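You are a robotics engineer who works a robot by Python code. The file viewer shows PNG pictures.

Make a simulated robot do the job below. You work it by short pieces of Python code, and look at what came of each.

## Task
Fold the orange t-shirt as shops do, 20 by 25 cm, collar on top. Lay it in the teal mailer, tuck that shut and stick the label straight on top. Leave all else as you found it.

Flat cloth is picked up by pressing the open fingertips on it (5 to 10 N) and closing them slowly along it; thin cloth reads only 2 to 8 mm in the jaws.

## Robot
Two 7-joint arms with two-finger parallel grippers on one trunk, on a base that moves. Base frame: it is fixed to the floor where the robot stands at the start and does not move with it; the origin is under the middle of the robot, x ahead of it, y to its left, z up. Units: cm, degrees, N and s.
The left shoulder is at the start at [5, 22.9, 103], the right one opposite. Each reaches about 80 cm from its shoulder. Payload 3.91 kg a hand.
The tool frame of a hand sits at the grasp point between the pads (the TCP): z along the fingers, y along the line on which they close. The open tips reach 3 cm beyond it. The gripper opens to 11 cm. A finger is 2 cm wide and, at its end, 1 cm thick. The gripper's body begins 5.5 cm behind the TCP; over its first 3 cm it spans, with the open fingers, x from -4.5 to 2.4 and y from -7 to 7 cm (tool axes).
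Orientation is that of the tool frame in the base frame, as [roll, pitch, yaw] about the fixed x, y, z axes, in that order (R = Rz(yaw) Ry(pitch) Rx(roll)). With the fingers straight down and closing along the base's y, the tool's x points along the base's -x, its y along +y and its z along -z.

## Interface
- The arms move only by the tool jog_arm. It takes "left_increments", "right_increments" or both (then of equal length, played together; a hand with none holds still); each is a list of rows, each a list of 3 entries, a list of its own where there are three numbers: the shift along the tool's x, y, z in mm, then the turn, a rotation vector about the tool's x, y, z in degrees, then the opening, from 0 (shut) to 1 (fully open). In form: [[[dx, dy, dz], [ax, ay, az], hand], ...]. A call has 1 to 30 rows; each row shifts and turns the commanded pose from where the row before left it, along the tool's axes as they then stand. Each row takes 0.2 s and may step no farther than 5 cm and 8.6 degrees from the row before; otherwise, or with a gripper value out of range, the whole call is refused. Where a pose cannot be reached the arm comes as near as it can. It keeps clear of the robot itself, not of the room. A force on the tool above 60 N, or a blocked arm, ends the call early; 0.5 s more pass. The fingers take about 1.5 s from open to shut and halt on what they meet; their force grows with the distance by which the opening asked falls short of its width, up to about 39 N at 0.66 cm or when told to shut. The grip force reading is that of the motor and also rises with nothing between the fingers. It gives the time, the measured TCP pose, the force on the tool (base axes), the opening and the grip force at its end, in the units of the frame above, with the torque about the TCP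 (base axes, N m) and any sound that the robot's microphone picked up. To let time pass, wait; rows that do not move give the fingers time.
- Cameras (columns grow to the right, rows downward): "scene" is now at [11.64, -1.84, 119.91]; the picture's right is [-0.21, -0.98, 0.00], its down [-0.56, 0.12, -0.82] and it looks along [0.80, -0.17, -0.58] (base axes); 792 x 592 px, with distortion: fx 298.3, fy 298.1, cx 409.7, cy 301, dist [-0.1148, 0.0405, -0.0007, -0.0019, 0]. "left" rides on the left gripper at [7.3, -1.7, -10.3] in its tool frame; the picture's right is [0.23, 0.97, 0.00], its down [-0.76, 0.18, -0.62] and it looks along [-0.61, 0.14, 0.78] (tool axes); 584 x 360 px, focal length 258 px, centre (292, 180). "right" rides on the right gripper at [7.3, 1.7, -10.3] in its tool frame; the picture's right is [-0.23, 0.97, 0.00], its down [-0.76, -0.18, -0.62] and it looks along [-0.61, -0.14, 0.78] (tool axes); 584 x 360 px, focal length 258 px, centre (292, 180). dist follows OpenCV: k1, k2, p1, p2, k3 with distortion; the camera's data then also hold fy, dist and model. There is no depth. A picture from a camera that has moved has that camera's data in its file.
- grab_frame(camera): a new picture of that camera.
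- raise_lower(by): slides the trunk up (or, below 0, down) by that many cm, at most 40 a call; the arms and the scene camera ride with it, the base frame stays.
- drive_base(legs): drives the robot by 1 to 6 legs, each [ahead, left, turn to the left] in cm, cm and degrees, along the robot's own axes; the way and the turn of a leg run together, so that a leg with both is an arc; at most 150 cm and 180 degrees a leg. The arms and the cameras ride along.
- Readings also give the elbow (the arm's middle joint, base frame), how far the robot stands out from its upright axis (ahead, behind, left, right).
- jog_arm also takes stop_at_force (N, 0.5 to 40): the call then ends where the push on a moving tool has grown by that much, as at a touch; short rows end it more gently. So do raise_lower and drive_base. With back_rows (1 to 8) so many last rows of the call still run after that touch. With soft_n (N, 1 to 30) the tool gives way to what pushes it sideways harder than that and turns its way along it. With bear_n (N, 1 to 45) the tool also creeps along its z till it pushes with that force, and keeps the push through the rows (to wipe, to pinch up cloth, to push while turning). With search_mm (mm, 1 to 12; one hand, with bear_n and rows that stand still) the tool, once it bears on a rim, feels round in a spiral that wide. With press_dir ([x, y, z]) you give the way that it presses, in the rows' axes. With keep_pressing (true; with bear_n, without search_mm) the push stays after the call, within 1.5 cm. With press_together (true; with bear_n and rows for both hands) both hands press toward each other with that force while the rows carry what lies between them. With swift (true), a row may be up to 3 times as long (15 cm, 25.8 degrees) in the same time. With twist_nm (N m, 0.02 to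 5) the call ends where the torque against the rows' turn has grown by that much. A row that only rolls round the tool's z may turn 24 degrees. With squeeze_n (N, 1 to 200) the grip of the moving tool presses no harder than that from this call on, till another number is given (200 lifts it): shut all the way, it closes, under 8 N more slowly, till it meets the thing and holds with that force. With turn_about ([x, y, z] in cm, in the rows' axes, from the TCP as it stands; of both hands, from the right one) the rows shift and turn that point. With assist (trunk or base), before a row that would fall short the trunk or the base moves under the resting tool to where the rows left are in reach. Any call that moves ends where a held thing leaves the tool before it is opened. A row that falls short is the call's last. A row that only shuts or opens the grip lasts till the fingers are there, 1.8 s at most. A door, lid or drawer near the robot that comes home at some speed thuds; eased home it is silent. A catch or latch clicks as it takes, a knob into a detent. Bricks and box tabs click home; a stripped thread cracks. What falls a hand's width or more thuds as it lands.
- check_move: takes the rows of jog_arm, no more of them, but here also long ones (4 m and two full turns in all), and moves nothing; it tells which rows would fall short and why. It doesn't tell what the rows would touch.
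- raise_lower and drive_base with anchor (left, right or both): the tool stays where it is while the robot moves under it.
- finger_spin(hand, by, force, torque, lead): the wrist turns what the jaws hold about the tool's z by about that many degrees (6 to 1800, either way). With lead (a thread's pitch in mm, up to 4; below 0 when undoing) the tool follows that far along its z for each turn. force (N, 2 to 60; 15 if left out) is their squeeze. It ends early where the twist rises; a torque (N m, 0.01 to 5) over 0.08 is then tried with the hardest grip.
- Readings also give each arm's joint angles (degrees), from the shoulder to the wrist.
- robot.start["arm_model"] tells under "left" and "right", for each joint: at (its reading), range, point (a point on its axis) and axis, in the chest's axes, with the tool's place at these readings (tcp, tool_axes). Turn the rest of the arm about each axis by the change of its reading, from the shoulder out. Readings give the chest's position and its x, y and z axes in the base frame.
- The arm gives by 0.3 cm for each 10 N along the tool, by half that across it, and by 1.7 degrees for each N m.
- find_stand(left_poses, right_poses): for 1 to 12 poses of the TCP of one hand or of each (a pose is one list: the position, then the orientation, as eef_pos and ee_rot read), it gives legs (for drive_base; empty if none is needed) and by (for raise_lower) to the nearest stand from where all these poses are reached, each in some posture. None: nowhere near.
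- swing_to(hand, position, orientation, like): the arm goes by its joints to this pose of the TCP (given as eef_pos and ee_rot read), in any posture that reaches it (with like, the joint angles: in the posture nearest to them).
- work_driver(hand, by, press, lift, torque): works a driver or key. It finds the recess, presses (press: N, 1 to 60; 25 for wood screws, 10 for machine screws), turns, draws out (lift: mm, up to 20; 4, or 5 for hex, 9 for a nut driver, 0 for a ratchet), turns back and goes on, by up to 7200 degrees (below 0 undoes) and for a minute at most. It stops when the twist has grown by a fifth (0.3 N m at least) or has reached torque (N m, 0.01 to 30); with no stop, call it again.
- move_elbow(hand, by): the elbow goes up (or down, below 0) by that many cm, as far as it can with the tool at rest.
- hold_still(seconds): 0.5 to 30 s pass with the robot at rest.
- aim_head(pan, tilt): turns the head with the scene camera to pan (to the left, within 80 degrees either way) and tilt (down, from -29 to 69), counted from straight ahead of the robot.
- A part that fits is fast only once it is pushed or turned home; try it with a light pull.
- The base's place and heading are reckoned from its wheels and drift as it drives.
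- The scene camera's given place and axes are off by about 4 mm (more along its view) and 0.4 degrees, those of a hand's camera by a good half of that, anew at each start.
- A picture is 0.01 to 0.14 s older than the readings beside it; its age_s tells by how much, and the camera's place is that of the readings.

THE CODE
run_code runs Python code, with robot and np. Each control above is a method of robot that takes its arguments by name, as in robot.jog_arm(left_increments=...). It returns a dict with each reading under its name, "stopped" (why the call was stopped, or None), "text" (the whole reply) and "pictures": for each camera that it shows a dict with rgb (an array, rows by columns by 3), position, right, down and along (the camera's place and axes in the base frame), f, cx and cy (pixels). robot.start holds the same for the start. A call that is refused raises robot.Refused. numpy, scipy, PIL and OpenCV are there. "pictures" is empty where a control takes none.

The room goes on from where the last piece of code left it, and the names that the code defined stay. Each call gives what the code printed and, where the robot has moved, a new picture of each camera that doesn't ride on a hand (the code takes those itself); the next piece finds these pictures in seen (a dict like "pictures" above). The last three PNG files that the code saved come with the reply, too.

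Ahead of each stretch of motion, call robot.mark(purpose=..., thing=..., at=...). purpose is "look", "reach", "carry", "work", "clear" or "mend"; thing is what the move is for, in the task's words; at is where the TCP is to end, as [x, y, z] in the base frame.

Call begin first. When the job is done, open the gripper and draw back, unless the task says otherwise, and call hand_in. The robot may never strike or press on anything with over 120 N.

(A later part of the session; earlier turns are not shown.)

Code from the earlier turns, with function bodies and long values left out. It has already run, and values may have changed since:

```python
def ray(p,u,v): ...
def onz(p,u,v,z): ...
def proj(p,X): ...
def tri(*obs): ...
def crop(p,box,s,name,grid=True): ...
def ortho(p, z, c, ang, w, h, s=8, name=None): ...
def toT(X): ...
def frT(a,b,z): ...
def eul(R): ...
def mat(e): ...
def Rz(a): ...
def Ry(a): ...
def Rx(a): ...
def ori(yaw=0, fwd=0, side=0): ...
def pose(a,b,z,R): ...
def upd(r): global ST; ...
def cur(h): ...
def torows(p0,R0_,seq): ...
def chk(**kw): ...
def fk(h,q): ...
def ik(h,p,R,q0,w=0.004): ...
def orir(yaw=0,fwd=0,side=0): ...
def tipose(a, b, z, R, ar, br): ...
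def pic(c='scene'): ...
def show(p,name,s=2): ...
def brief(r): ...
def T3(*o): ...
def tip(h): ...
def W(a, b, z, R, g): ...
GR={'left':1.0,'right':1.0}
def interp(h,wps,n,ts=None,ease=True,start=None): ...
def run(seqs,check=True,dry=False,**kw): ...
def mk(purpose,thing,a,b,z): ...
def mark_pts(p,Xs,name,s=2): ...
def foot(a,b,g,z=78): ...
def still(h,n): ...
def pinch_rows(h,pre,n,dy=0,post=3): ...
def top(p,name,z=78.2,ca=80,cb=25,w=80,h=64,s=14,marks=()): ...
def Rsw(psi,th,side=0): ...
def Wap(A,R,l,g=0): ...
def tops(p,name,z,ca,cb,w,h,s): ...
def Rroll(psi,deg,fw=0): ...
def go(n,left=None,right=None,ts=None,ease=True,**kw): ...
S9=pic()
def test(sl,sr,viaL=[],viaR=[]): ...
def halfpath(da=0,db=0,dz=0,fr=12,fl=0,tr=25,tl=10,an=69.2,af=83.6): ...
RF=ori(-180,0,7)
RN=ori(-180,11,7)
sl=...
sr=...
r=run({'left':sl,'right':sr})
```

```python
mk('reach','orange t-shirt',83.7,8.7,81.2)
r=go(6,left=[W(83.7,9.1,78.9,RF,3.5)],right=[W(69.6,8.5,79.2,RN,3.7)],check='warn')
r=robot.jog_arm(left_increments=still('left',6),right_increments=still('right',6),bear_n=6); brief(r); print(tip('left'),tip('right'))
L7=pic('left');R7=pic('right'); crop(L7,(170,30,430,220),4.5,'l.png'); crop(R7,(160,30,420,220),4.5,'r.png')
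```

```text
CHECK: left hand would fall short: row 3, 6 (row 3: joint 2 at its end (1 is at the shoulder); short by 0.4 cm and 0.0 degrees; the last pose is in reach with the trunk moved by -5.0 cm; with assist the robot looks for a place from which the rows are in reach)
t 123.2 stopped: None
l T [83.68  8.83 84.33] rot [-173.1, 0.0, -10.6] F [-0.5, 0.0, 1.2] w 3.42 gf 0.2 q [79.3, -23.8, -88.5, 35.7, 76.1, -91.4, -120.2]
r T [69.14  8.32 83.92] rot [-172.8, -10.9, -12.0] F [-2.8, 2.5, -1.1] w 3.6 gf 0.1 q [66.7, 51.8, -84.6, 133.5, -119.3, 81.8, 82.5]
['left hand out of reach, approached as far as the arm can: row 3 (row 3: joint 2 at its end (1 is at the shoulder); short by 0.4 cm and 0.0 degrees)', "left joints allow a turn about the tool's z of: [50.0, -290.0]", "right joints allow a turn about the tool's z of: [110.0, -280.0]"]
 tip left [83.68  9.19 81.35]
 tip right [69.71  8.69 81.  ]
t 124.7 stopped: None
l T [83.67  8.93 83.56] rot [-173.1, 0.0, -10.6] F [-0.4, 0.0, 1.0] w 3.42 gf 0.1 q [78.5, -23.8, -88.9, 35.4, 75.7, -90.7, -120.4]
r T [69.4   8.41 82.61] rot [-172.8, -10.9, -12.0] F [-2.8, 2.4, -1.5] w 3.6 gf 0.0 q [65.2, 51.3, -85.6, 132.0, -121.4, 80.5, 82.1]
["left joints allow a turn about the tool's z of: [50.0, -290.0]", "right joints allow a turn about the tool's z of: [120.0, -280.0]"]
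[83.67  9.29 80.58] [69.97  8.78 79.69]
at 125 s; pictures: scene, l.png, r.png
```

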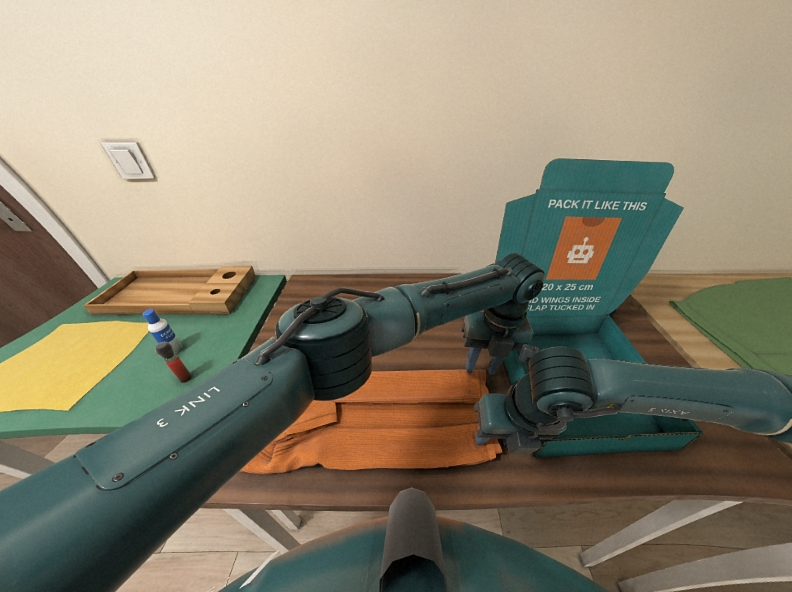

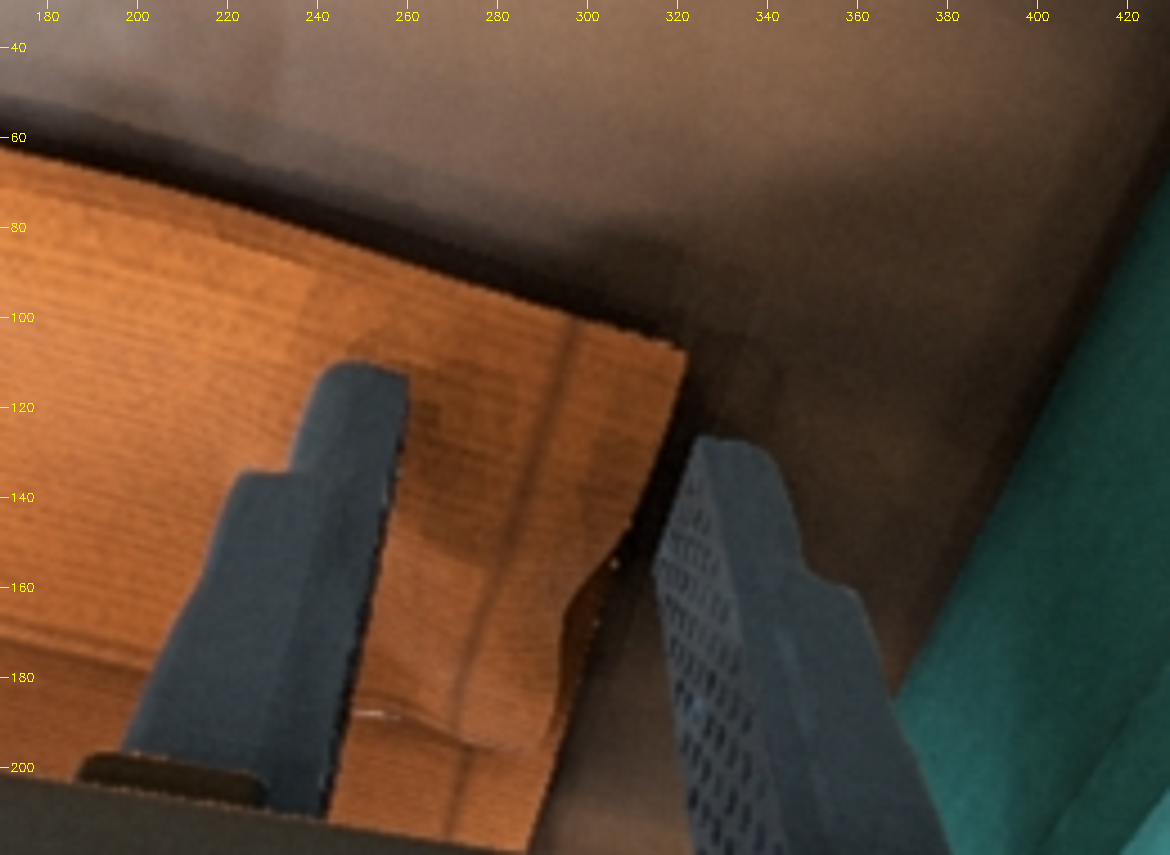

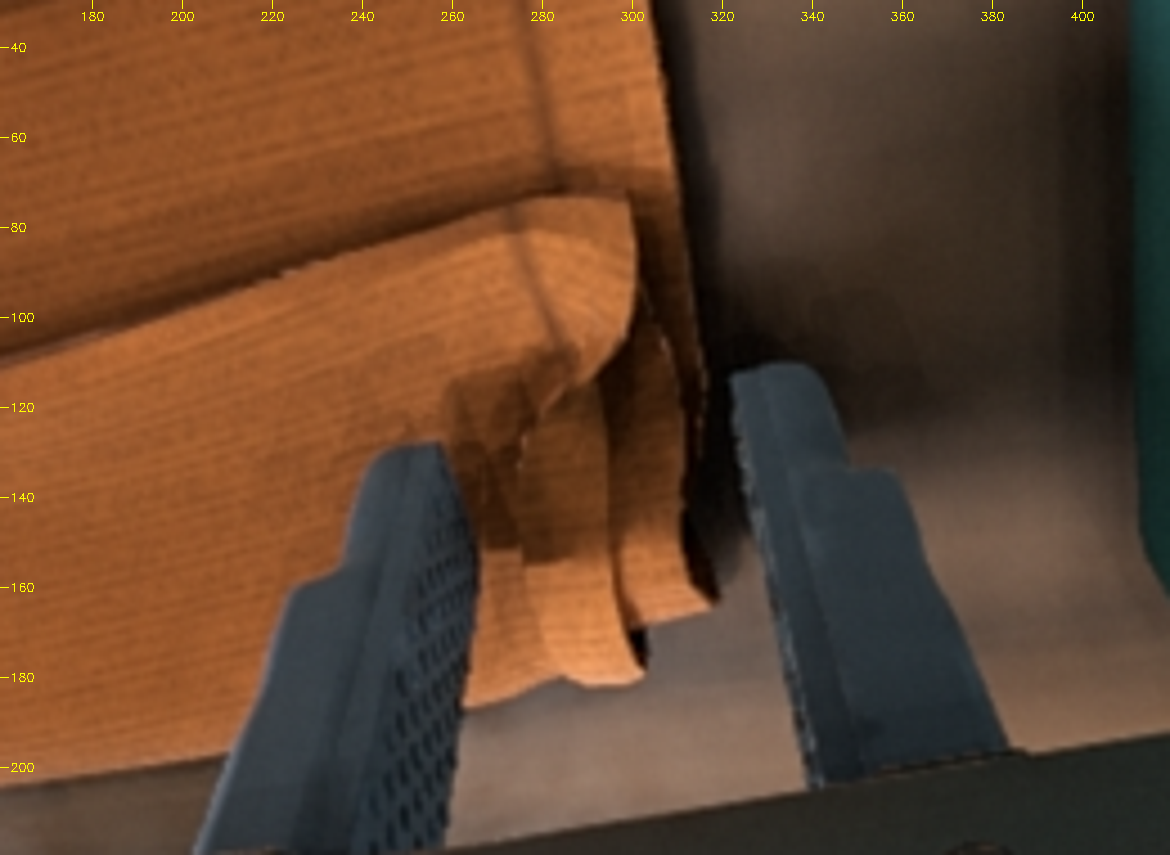

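```python
r=robot.raise_lower(by=-4,anchor='both'); upd(r); print(r['stopped'],tip('left'),tip('right'),r['left_joint angles'],r['right_joint angles'])
r=go(3,left=[W(83.7,9.2,78.9,RF,3.5)],right=[W(69.7,8.6,79.1,RN,3.7)])
if r:
    r=robot.jog_arm(left_increments=still('left',6),right_increments=still('right',6),bear_n=6); brief(r); print(tip('left'),tip('right'))
    L7=pic('left');R7=pic('right'); crop(L7,(170,30,430,220),4.5,'l.png'); crop(R7,(160,30,420,220),4.5,'r.png')
```

```text
None [83.72  9.3  80.6 ] [69.98  8.8  79.73] [82.7, -22.6, -87.0, 38.5, 77.9, -94.3, -119.1] [70.1, 51.6, -82.3, 134.4, -114.4, 84.3, 82.8]
t 127.0 stopped: None
l T [83.61  8.79 81.85] rot [-173.1, 0.0, -10.6] F [-0.5, -0.2, 1.0] w 3.42 gf 0.1 q [80.9, -23.2, -87.7, 37.3, 76.9, -92.8, -119.5]
r T [69.12  8.27 81.95] rot [-173.2, -11.0, -12.0] F [-2.5, 2.6, -1.2] w 3.6 gf 0.0 q [69.2, 51.7, -83.0, 134.7, -115.8, 84.2, 83.0]
["left joints allow a turn about the tool's z of: [50.0, -290.0]", "right joints allow a turn about the tool's z of: [110.0, -260.0]"]
 tip left [83.61  9.15 78.87]
 tip right [69.69  8.61 79.03]
t 128.6 stopped: None
l T [83.59  8.91 81.08] rot [-173.1, -0.1, -10.5] F [-0.7, -0.2, 0.8] w 3.42 gf 0.0 q [80.0, -23.1, -88.1, 37.1, 76.3, -92.2, -119.6]
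r T [69.23  8.37 81.37] rot [-173.4, -10.9, -12.0] F [-5.4, 2.5, 6.3] w 3.6 gf 0.1 q [68.5, 51.3, -83.5, 133.9, -116.8, 83.9, 82.8]
["left joints allow a turn about the tool's z of: [50.0, -290.0]", "right joints allow a turn about the tool's z of: [110.0, -270.0]"]
[83.59  9.27 78.1 ] [69.8   8.7  78.44]
at 129 s; pictures: scene, l.png, r.png
```

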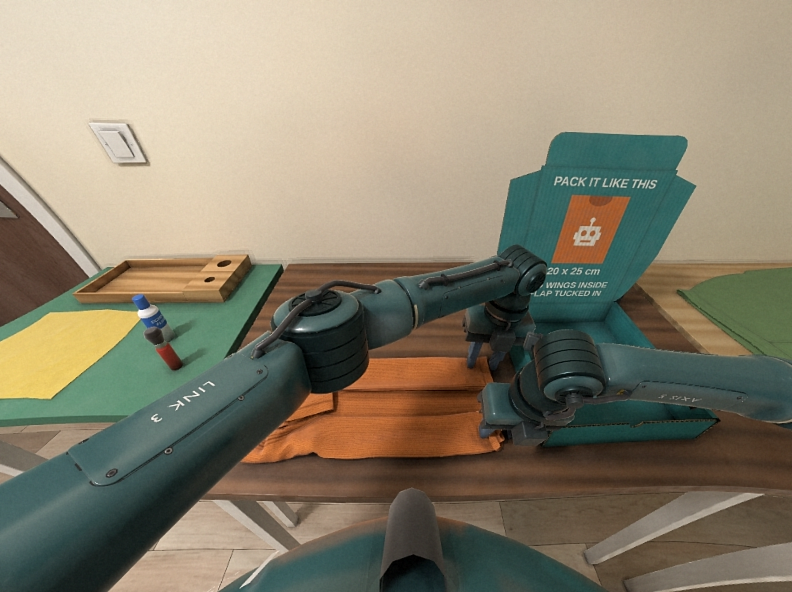

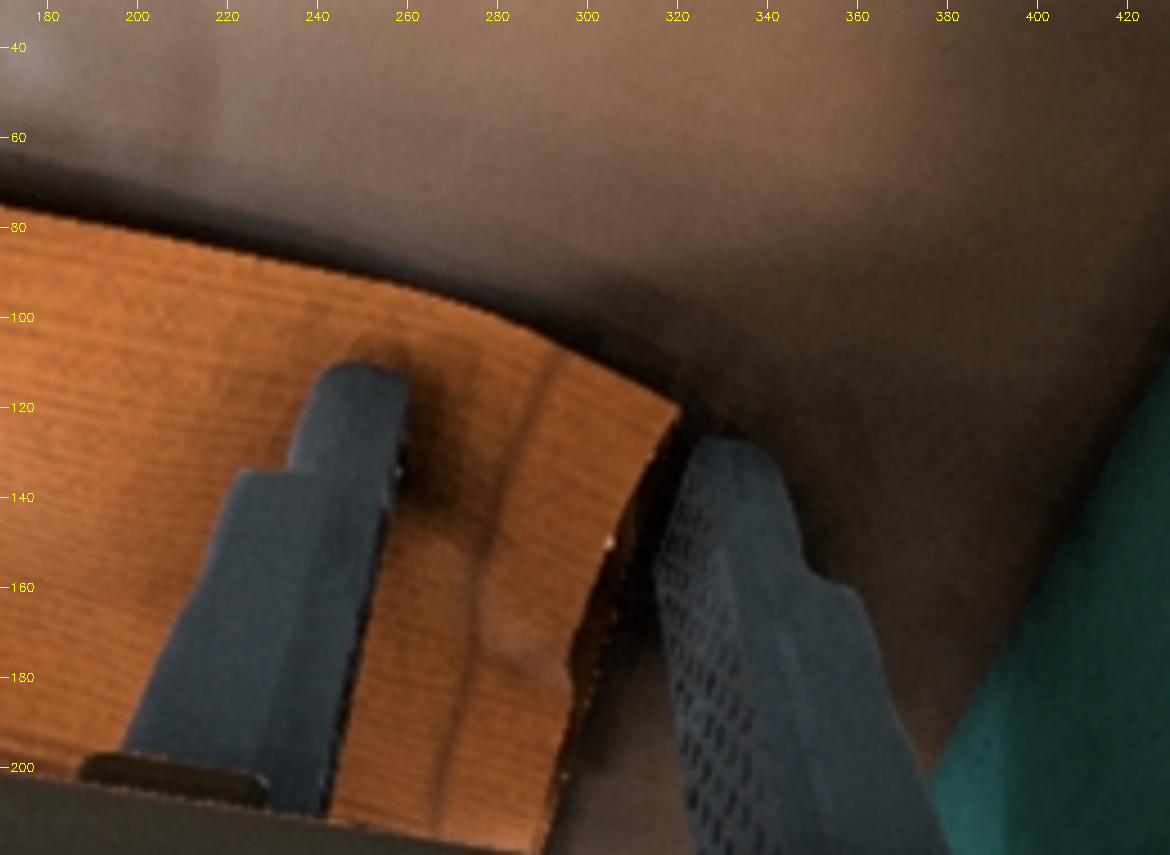

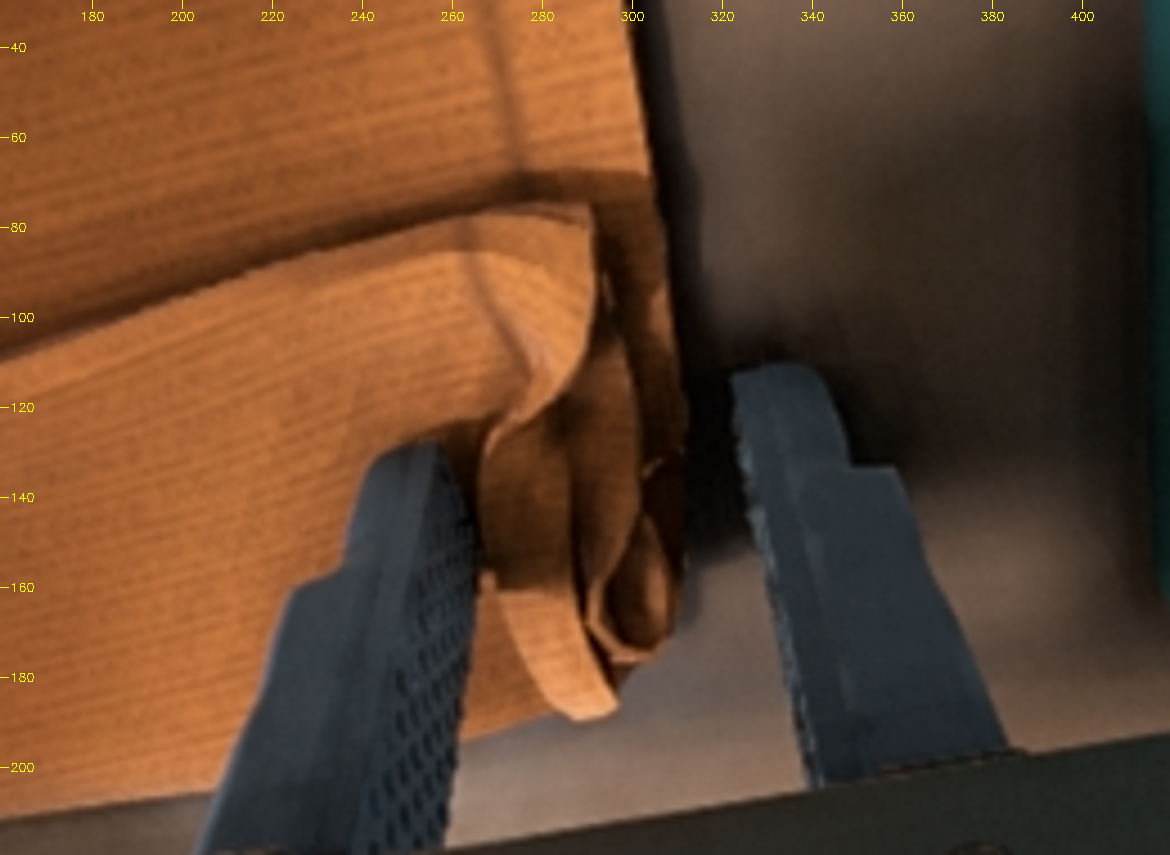

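```python
r=robot.jog_arm(left_increments=pinch_rows('left',4,11,dy=-1.45,post=3),right_increments=pinch_rows('right',4,11,dy=-1.55,post=3),bear_n=6,squeeze_n=15); GR.update(left=0,right=0); brief(r); print(tip('left'),tip('right'))
tl=tip('left');tr=tip('right')
mk('work','orange t-shirt',83.6,13,85)
r=go(5,left=[W(83.6,13,82.3,ori(-180,0,7),0)],right=[W(69.7,12.6,82.6,ori(-180,11,9),0)])
S7=pic();L7=pic('left');R7=pic('right'); show(L7,'l.png'); show(R7,'r.png')
```

```text
t 132.4 stopped: None
l T [83.6  10.35 81.03] rot [-173.3, -0.3, -11.0] F [-0.5, -1.2, 6.4] w 0.43 gf 17.6 q [79.6, -18.8, -87.8, 43.8, 75.9, -92.6, -117.8]
r T [69.35  9.85 81.45] rot [-173.0, -11.1, -12.4] F [-3.3, 0.6, 5.6] w 0.55 gf 17.5 q [68.4, 48.1, -83.3, 133.1, -117.4, 84.9, 85.2]
["left joints allow a turn about the tool's z of: [50.0, -290.0]", "right joints allow a turn about the tool's z of: [110.0, -280.0]"]
[83.62 10.7  78.05] [69.94 10.2  78.53]
t 133.9 stopped: None
l T [83.64 12.69 85.07] rot [-172.8, 0.3, -10.4] F [-0.8, -0.1, 0.7] w 0.43 gf 16.8 q [83.0, -13.1, -84.7, 52.5, 77.6, -97.9, -115.0]
r T [69.06 12.19 85.31] rot [-171.2, -11.0, -12.4] F [-2.6, 2.0, -1.6] w 0.55 gf 17.9 q [72.2, 44.0, -79.1, 134.0, -111.2, 88.7, 88.6]
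["left joints allow a turn about the tool's z of: [50.0, -290.0]", "right joints allow a turn about the tool's z of: [90.0, -270.0]"]
 tip left [83.63 13.06 82.09]
 tip right [69.64 12.63 82.4 ]
at 134 s; pictures: scene, l.png, r.png
```

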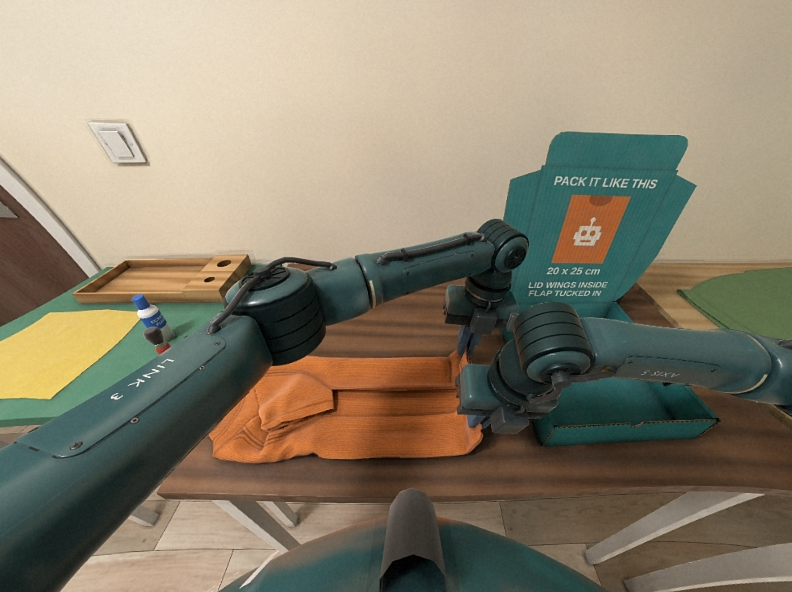

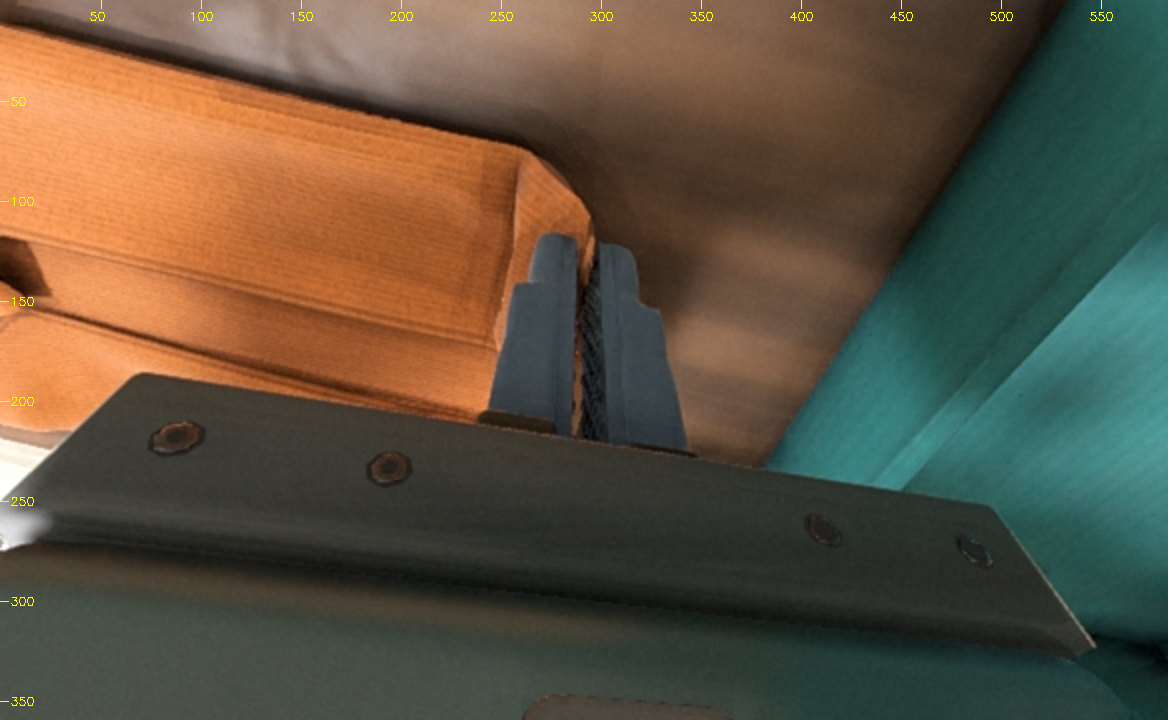

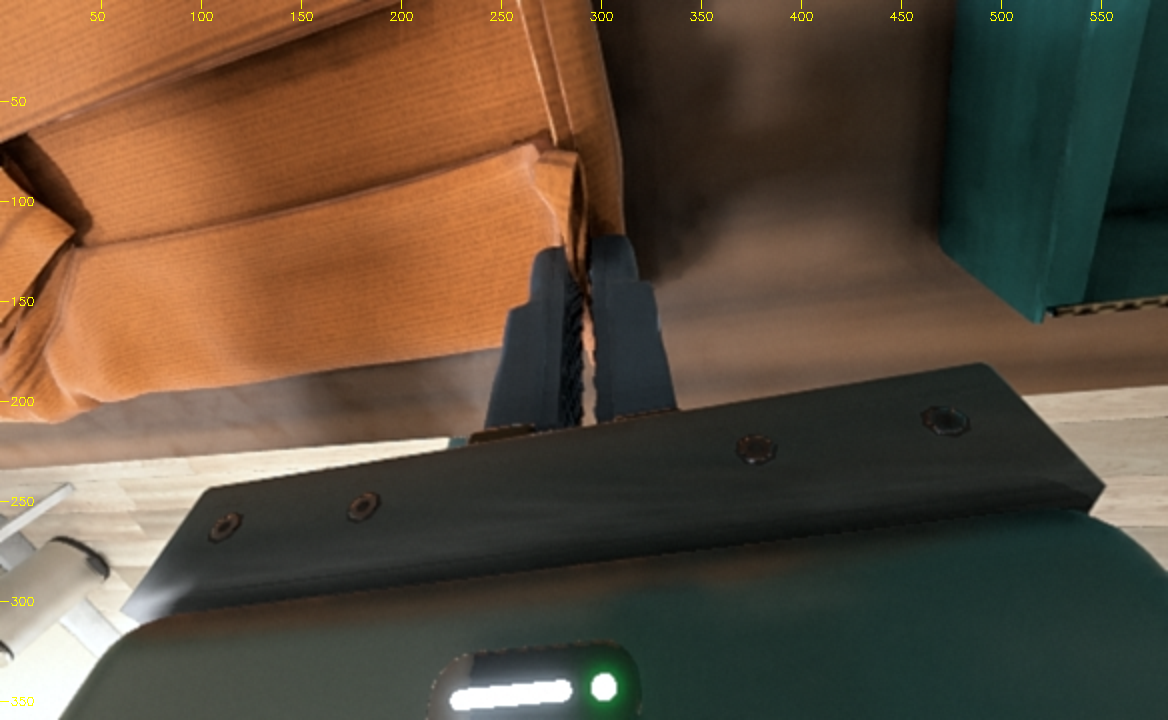

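```python
prof=[(21,90.5,0.25),(30.5,97,0.5),(40,91,0.8),(48.3,82.6,1)]
wl=[W(83.6-0.8*k,b+0.5,z,ori(-180,0,7+5*k),0) for b,z,k in prof]
wr=[W(69.7-0.8*k,b,z,ori(-180,11,9+14*k),0) for b,z,k in prof]
mk('work','orange t-shirt',82.8,48.2,85.5)
r=go(22,left=wl,right=wr,ts=[0.22,0.48,0.74,1])
if r:
    S7=pic();L7=pic('left');R7=pic('right')
    top(S7,'s.png',z=79.3,ca=78,cb=36,w=52,h=40,s=20); show(L7,'l.png'); show(R7,'r.png')
```

```text
t 138.8 stopped: None
l T [82.93 48.19 85.43] rot [-168.0, 0.2, -11.1] F [-0.9, -0.3, 0.7] w 0.43 gf 17.6 q [96.1, 44.8, -103.6, 96.9, 85.8, -89.6, -128.6]
r T [68.33 47.16 85.4 ] rot [-156.4, -9.9, -15.0] F [-2.8, 1.8, -0.7] w 0.55 gf 17.1 q [76.5, -15.5, -87.2, 85.7, -118.8, 74.8, 104.0]
["left joints allow a turn about the tool's z of: [40.0, -300.0]", "right joints allow a turn about the tool's z of: [80.0, -280.0]"]
 tip left [82.92 48.82 82.5 ]
 tip right [68.89 48.32 82.69]
at 139 s; pictures: scene, s.png, l.png, r.png
```

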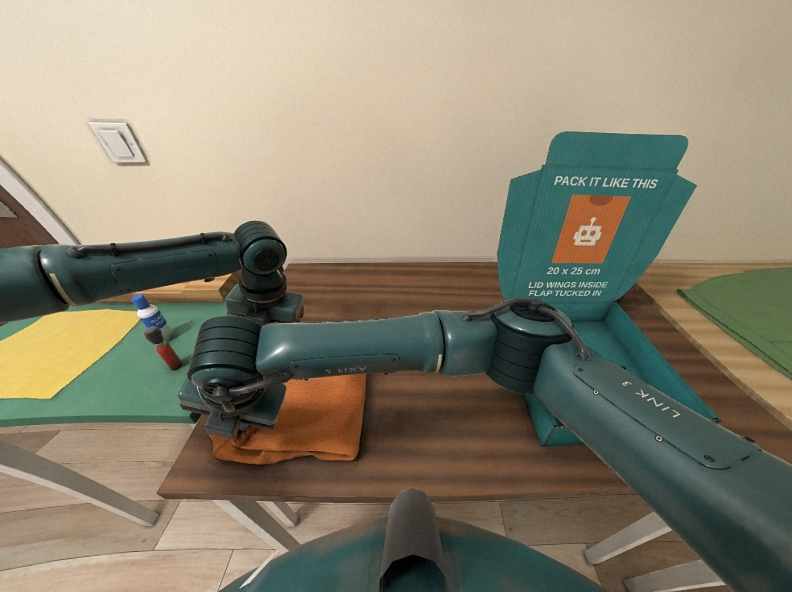

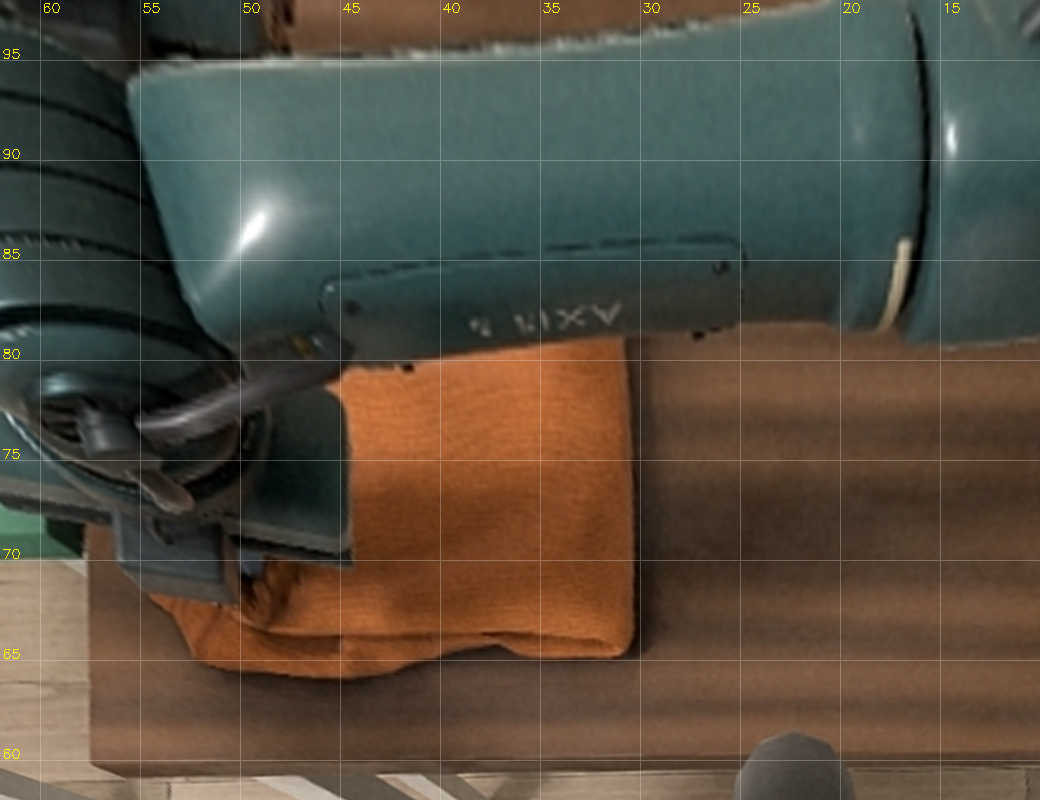

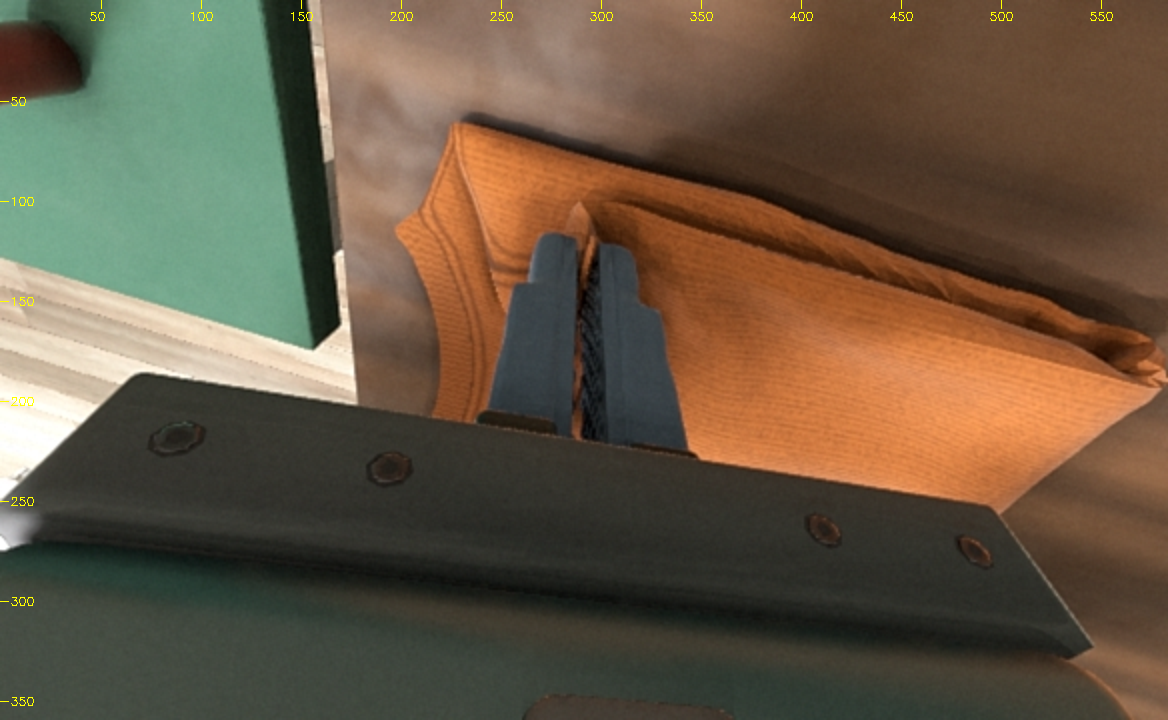

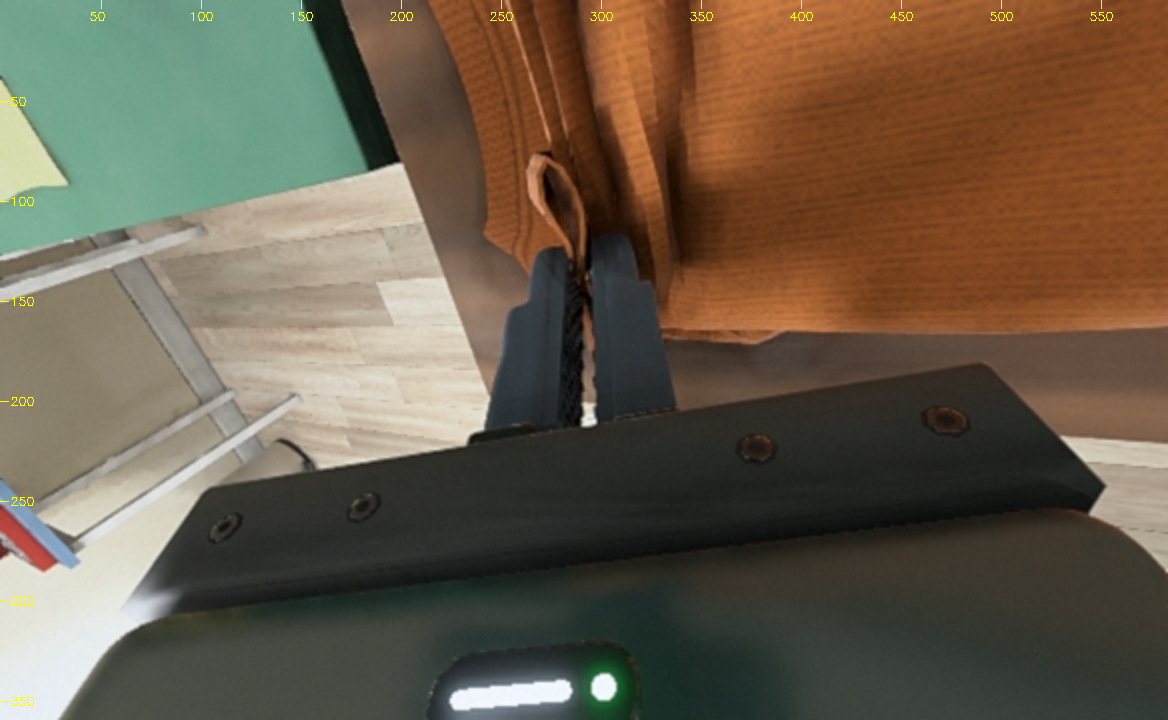

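```python
mk('work','orange t-shirt',82.8,52,83.4)
r=go(12,left=[W(82.8,49.6,80.7,ori(-180,0,10),0),W(82.8,49.9,80.4,ori(-180,0,10),1.8),W(82.8,53.0,80.2,ori(-180,0,10),2.4)],
        right=[W(68.8,49.1,80.9,ori(-180,11,24),0),W(68.8,49.4,80.7,ori(-180,11,24),1.8),W(68.8,52.5,80.5,ori(-180,11,26),2.4)],ts=[0.3,0.58,1])
if r:
    mk('reach','orange t-shirt',82.5,31,90)
    r=go(12,left=[W(82.8,51.5,85.5,ori(-180,0,10),3),W(82.8,40,88,ori(-180,0,10),4),W(82.5,31.5,87,ori(-180,0,12),4.6)],
        right=[W(68.8,50.5,85.5,ori(-180,11,26),3),W(68.5,39.5,88,ori(-180,11,18),4),W(68.3,31,87,ori(-180,11,12),4.6)],ts=[0.3,0.65,1])
    S7=pic();L7=pic('left');R7=pic('right')
    top(S7,'s.png',z=79.3,ca=78,cb=40,w=44,h=36,s=24); show(L7,'l.png'); show(R7,'r.png')
```

```text
t 142.2 stopped: None
l T [82.76 52.46 83.16] rot [-170.1, -0.2, -10.6] F [-0.4, -0.2, 0.6] w 2.38 gf 0.0 q [93.3, 51.2, -103.7, 96.6, 83.7, -85.6, -134.0]
r T [68.24 51.19 83.13] rot [-153.5, -10.0, -16.0] F [-3.5, 2.2, -0.5] w 2.44 gf 0.1 q [73.4, -21.5, -89.4, 76.5, -122.2, 69.2, 103.2]
["left joints allow a turn about the tool's z of: [30.0, -310.0]", "right joints allow a turn about the tool's z of: [70.0, -280.0]"]
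 tip left [82.77 52.97 80.2 ]
 tip right [68.82 52.48 80.49]
t 145.4 stopped: None
l T [82.45 30.84 89.92] rot [-168.0, 0.1, -10.6] F [-0.7, -0.2, 0.6] w 4.55 gf 0.1 q [97.5, 18.9, -97.5, 87.7, 92.9, -96.5, -112.2]
r T [67.8  30.39 89.96] rot [-167.9, -10.5, -12.8] F [-3.1, 2.4, -1.3] w 4.64 gf 0.1 q [82.1, 7.7, -81.3, 114.6, -107.6, 91.7, 105.7]
["left joints allow a turn about the tool's z of: [60.0, -280.0]", "right joints allow a turn about the tool's z of: [70.0, -280.0]"]
 tip left [82.45 31.46 86.99]
 tip right [68.35 31.   87.08]
at 145 s; pictures: scene, s.png, l.png, r.png
```

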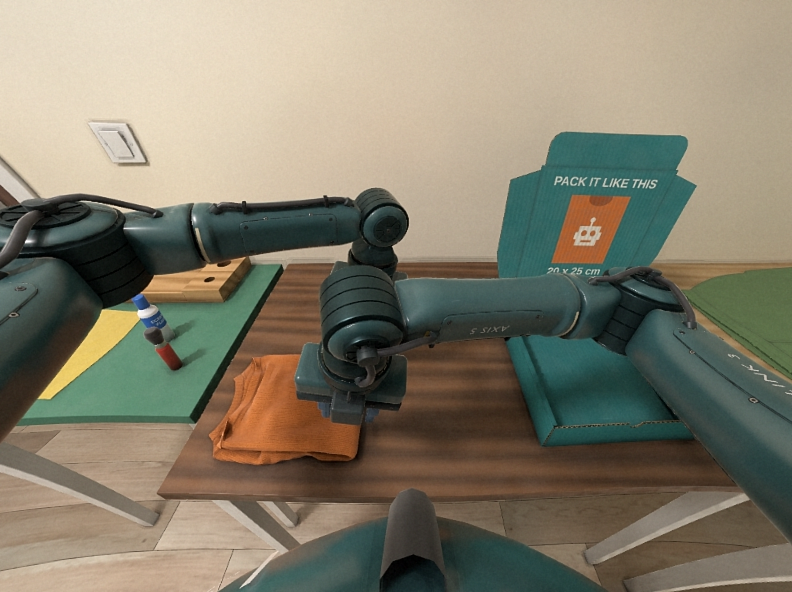

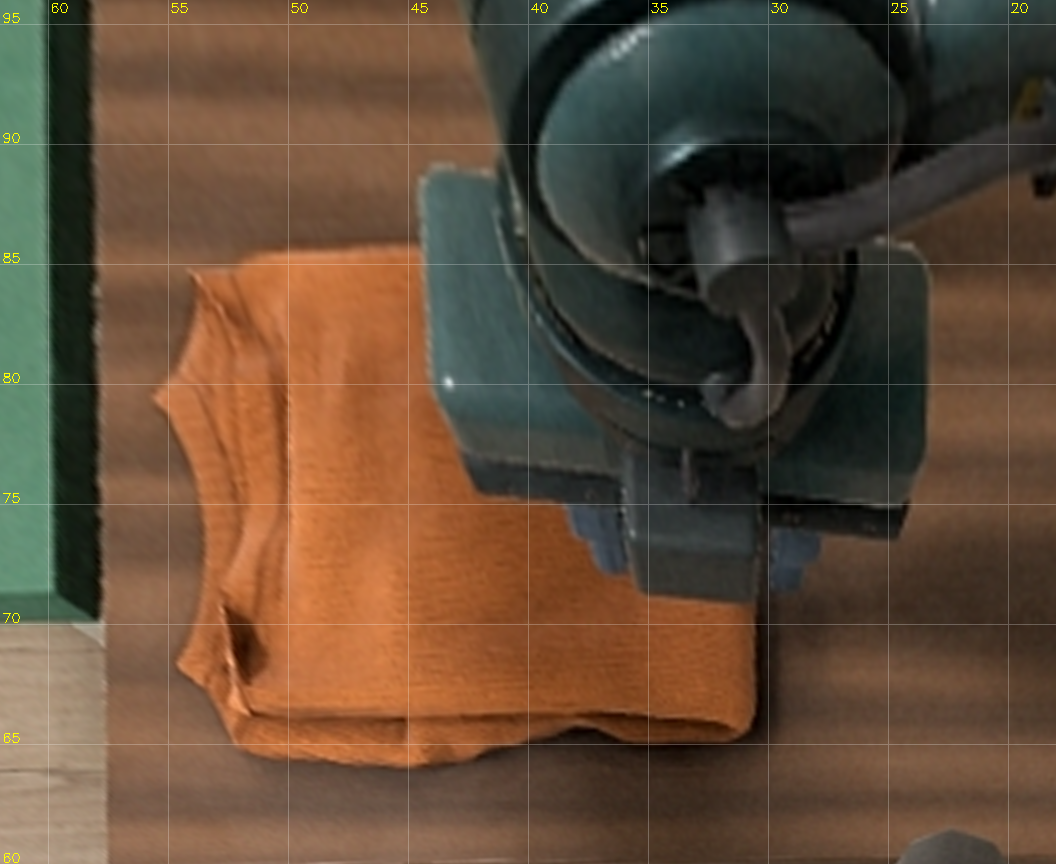

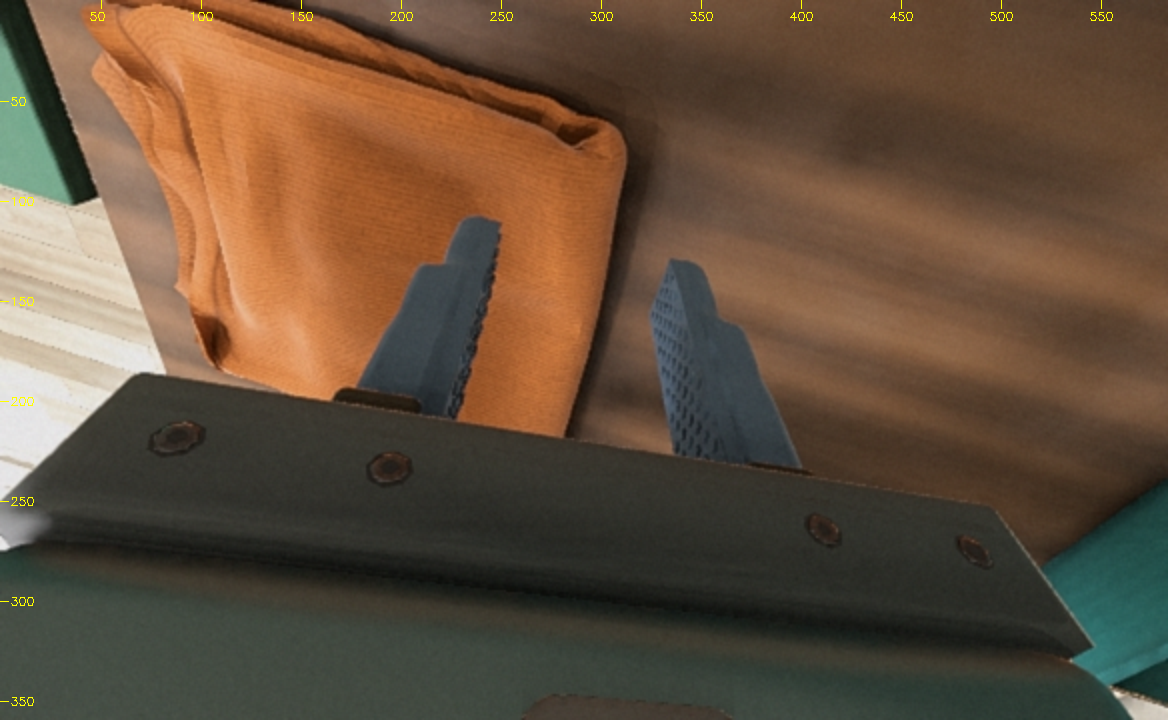

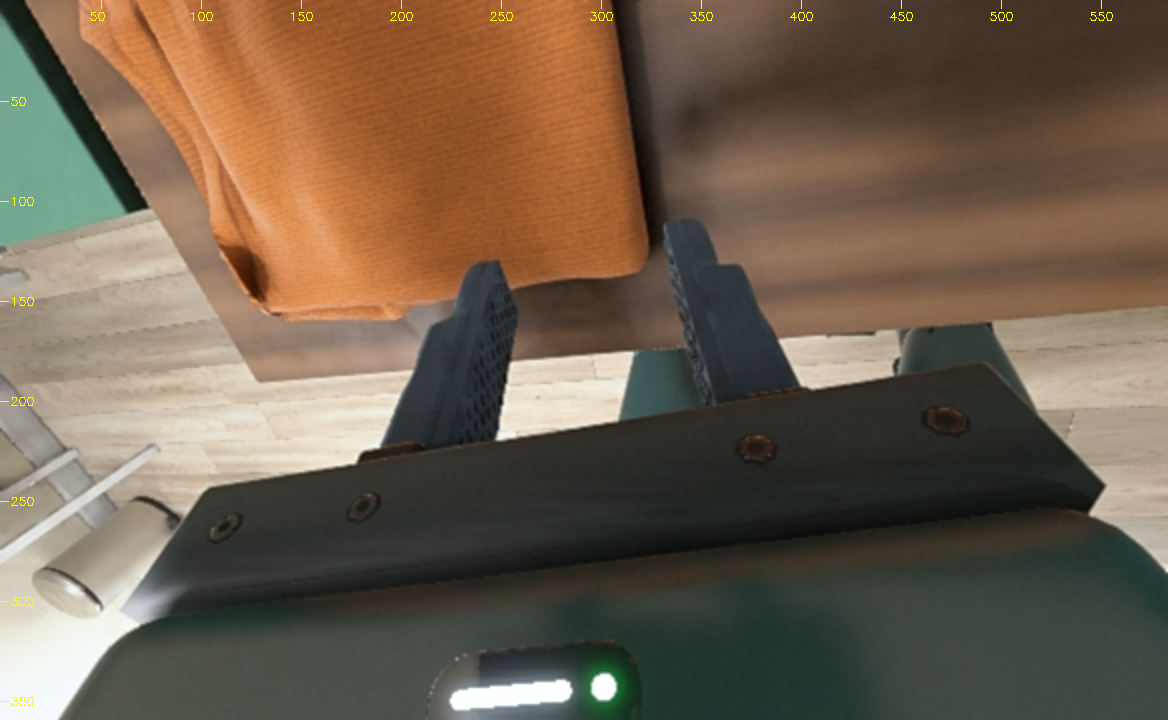

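```python
top(L7,'l.png',z=79.3,ca=78,cb=38,w=30,h=26,s=30); top(R7,'r.png',z=79.3,ca=72,cb=38,w=30,h=26,s=30)
crop(S9,(470,300,740,510),5.5,'s.png')
```

```text
at 145 s; pictures: l.png, r.png, s.png
```

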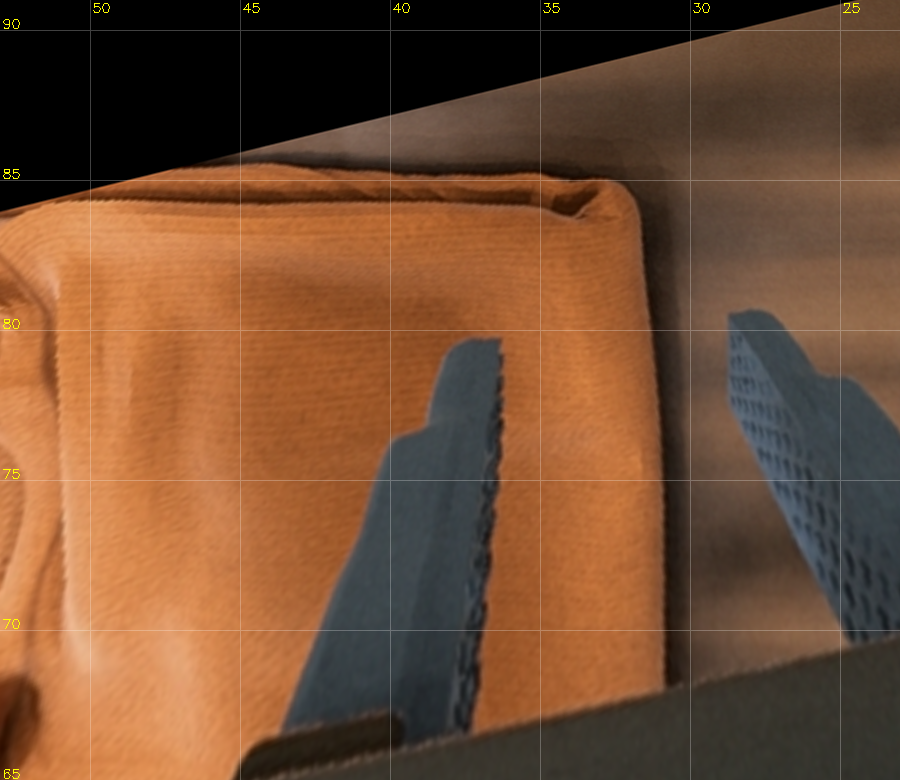

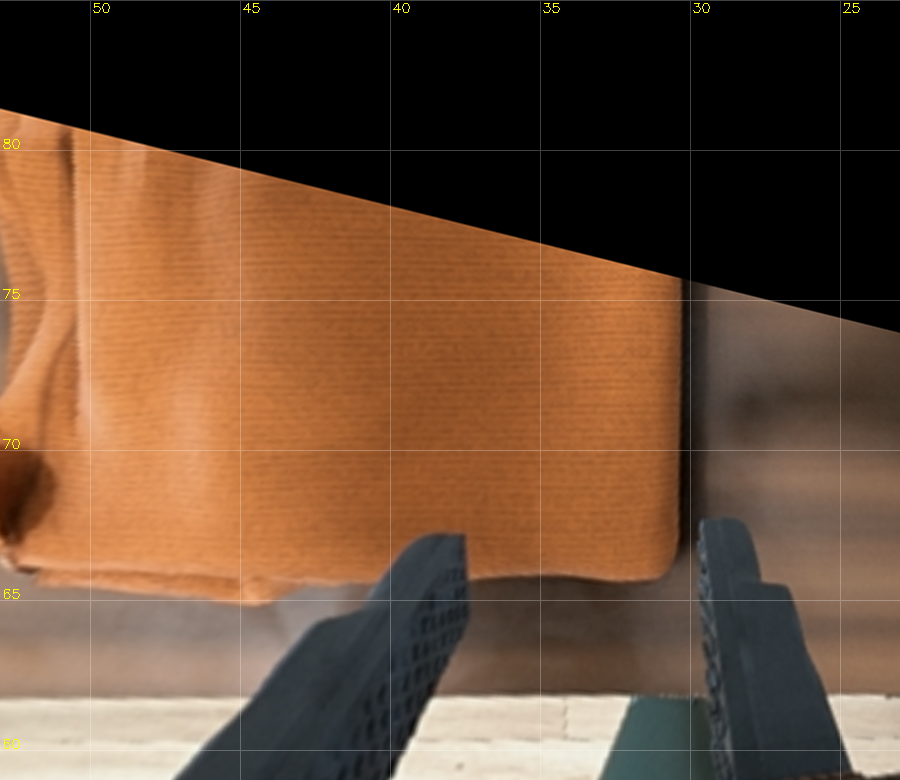

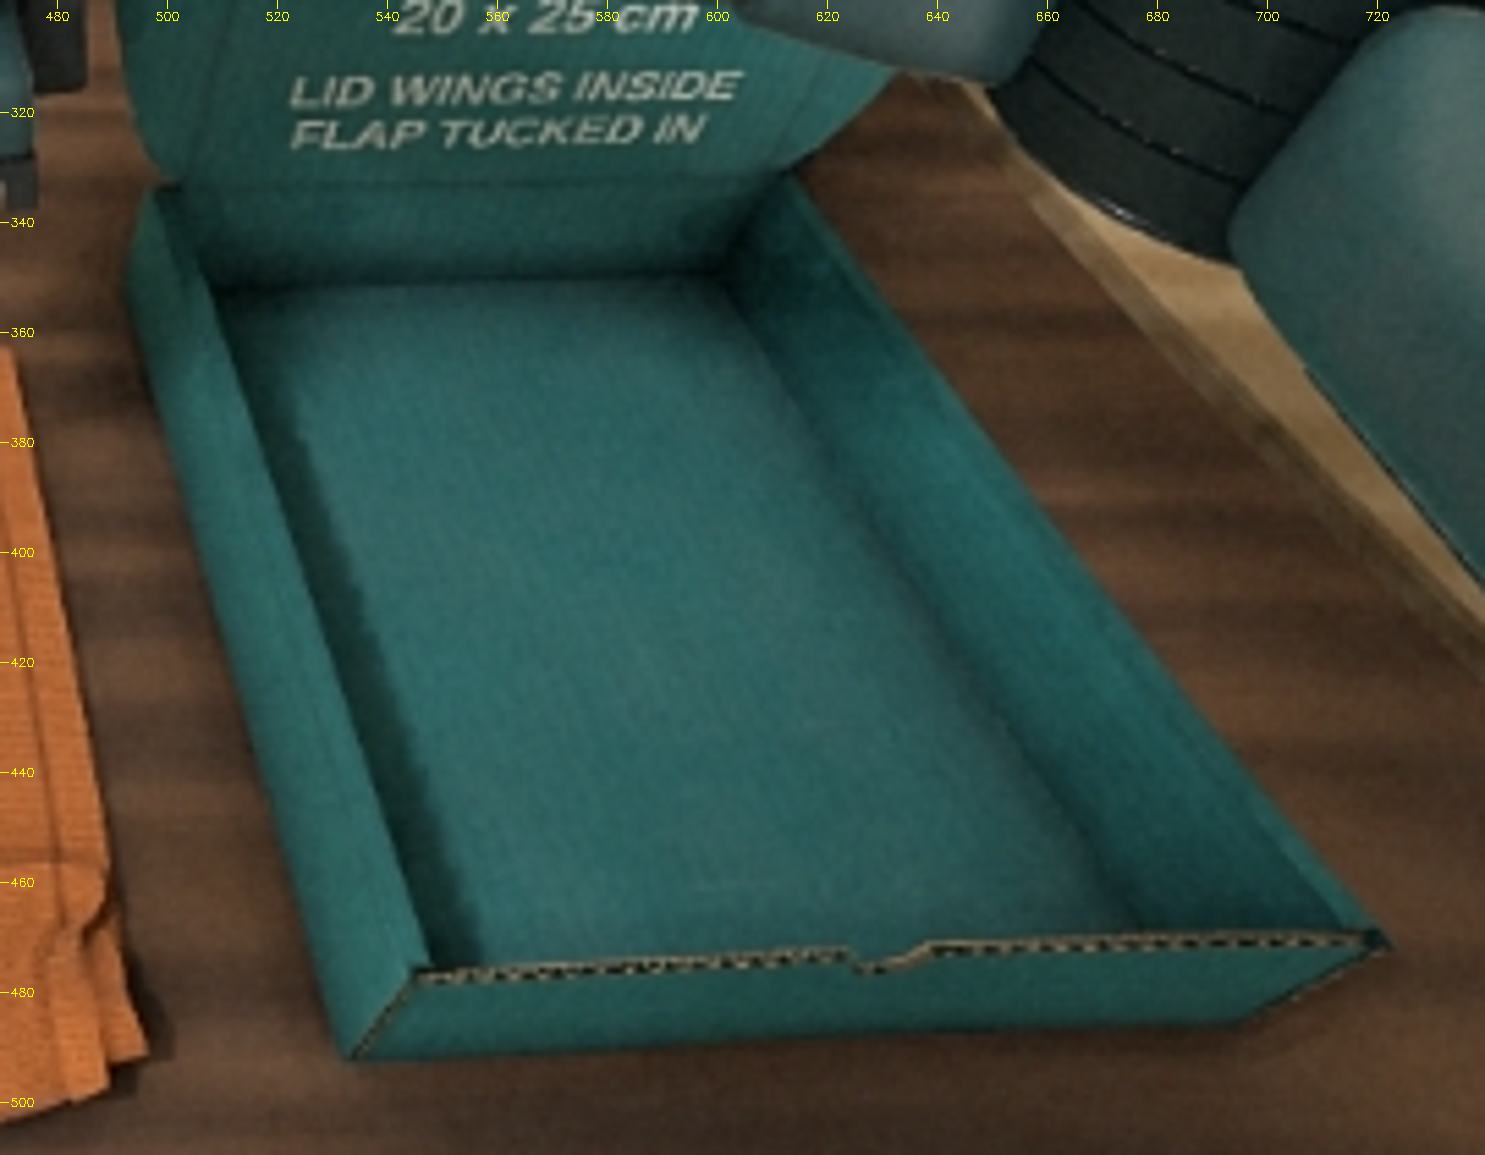

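```python
for k,(u,v) in dict(FLb=(533,492.5),FRb=(695,485.5),BRin=(602,350),BLout=(492.5,352)).items(): print(k,toT(onz(S9,u,v,77.9 if 'in' not in k else 78.2)))
for z in (83.5,84,84.5):
    print(z,{k:toT(onz(S9,u,v,z))[:2] for k,(u,v) in dict(FLo=(544,477),FLi=(548,475),FRo=(722.5,471),FRi=(714,468),BLo=(497,333),BLi=(502.5,333.5),BRi=(611,332),BRo=(615,331.5)).items()})
```

```text
FLb [67.74  1.74 77.9 ]
FRb [ 68.08 -24.48  77.9 ]
BRin [ 96.66 -23.63  78.2 ]
BLout [96.82  2.25 77.9 ]
83.5 {'FLo': array([67.91,  1.71]), 'FLi': array([68.16,  1.04]), 'FRo': array([ 68.16, -24.82]), 'FRi': array([ 68.52, -23.97]), 'BLo': array([97.13,  2.22]), 'BLi': array([96.97,  1.06]), 'BRi': array([ 97.11, -23.74]), 'BRo': array([ 97.25, -24.78])}
84 {'FLo': array([67.73,  1.92]), 'FLi': array([67.98,  1.26]), 'FRo': array([ 67.98, -24.31]), 'FRi': array([ 68.33, -23.47]), 'BLo': array([96.62,  2.43]), 'BLi': array([96.46,  1.28]), 'BRi': array([ 96.6 , -23.23]), 'BRo': array([ 96.74, -24.27])}
84.5 {'FLo': array([67.55,  2.14]), 'FLi': array([67.79,  1.49]), 'FRo': array([ 67.79, -23.79]), 'FRi': array([ 68.14, -22.96]), 'BLo': array([96.1 ,  2.64]), 'BLi': array([95.94,  1.51]), 'BRi': array([ 96.08, -22.73]), 'BRo': array([ 96.22, -23.75])}
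at 145 s; pictures: none, as the robot has not moved
```

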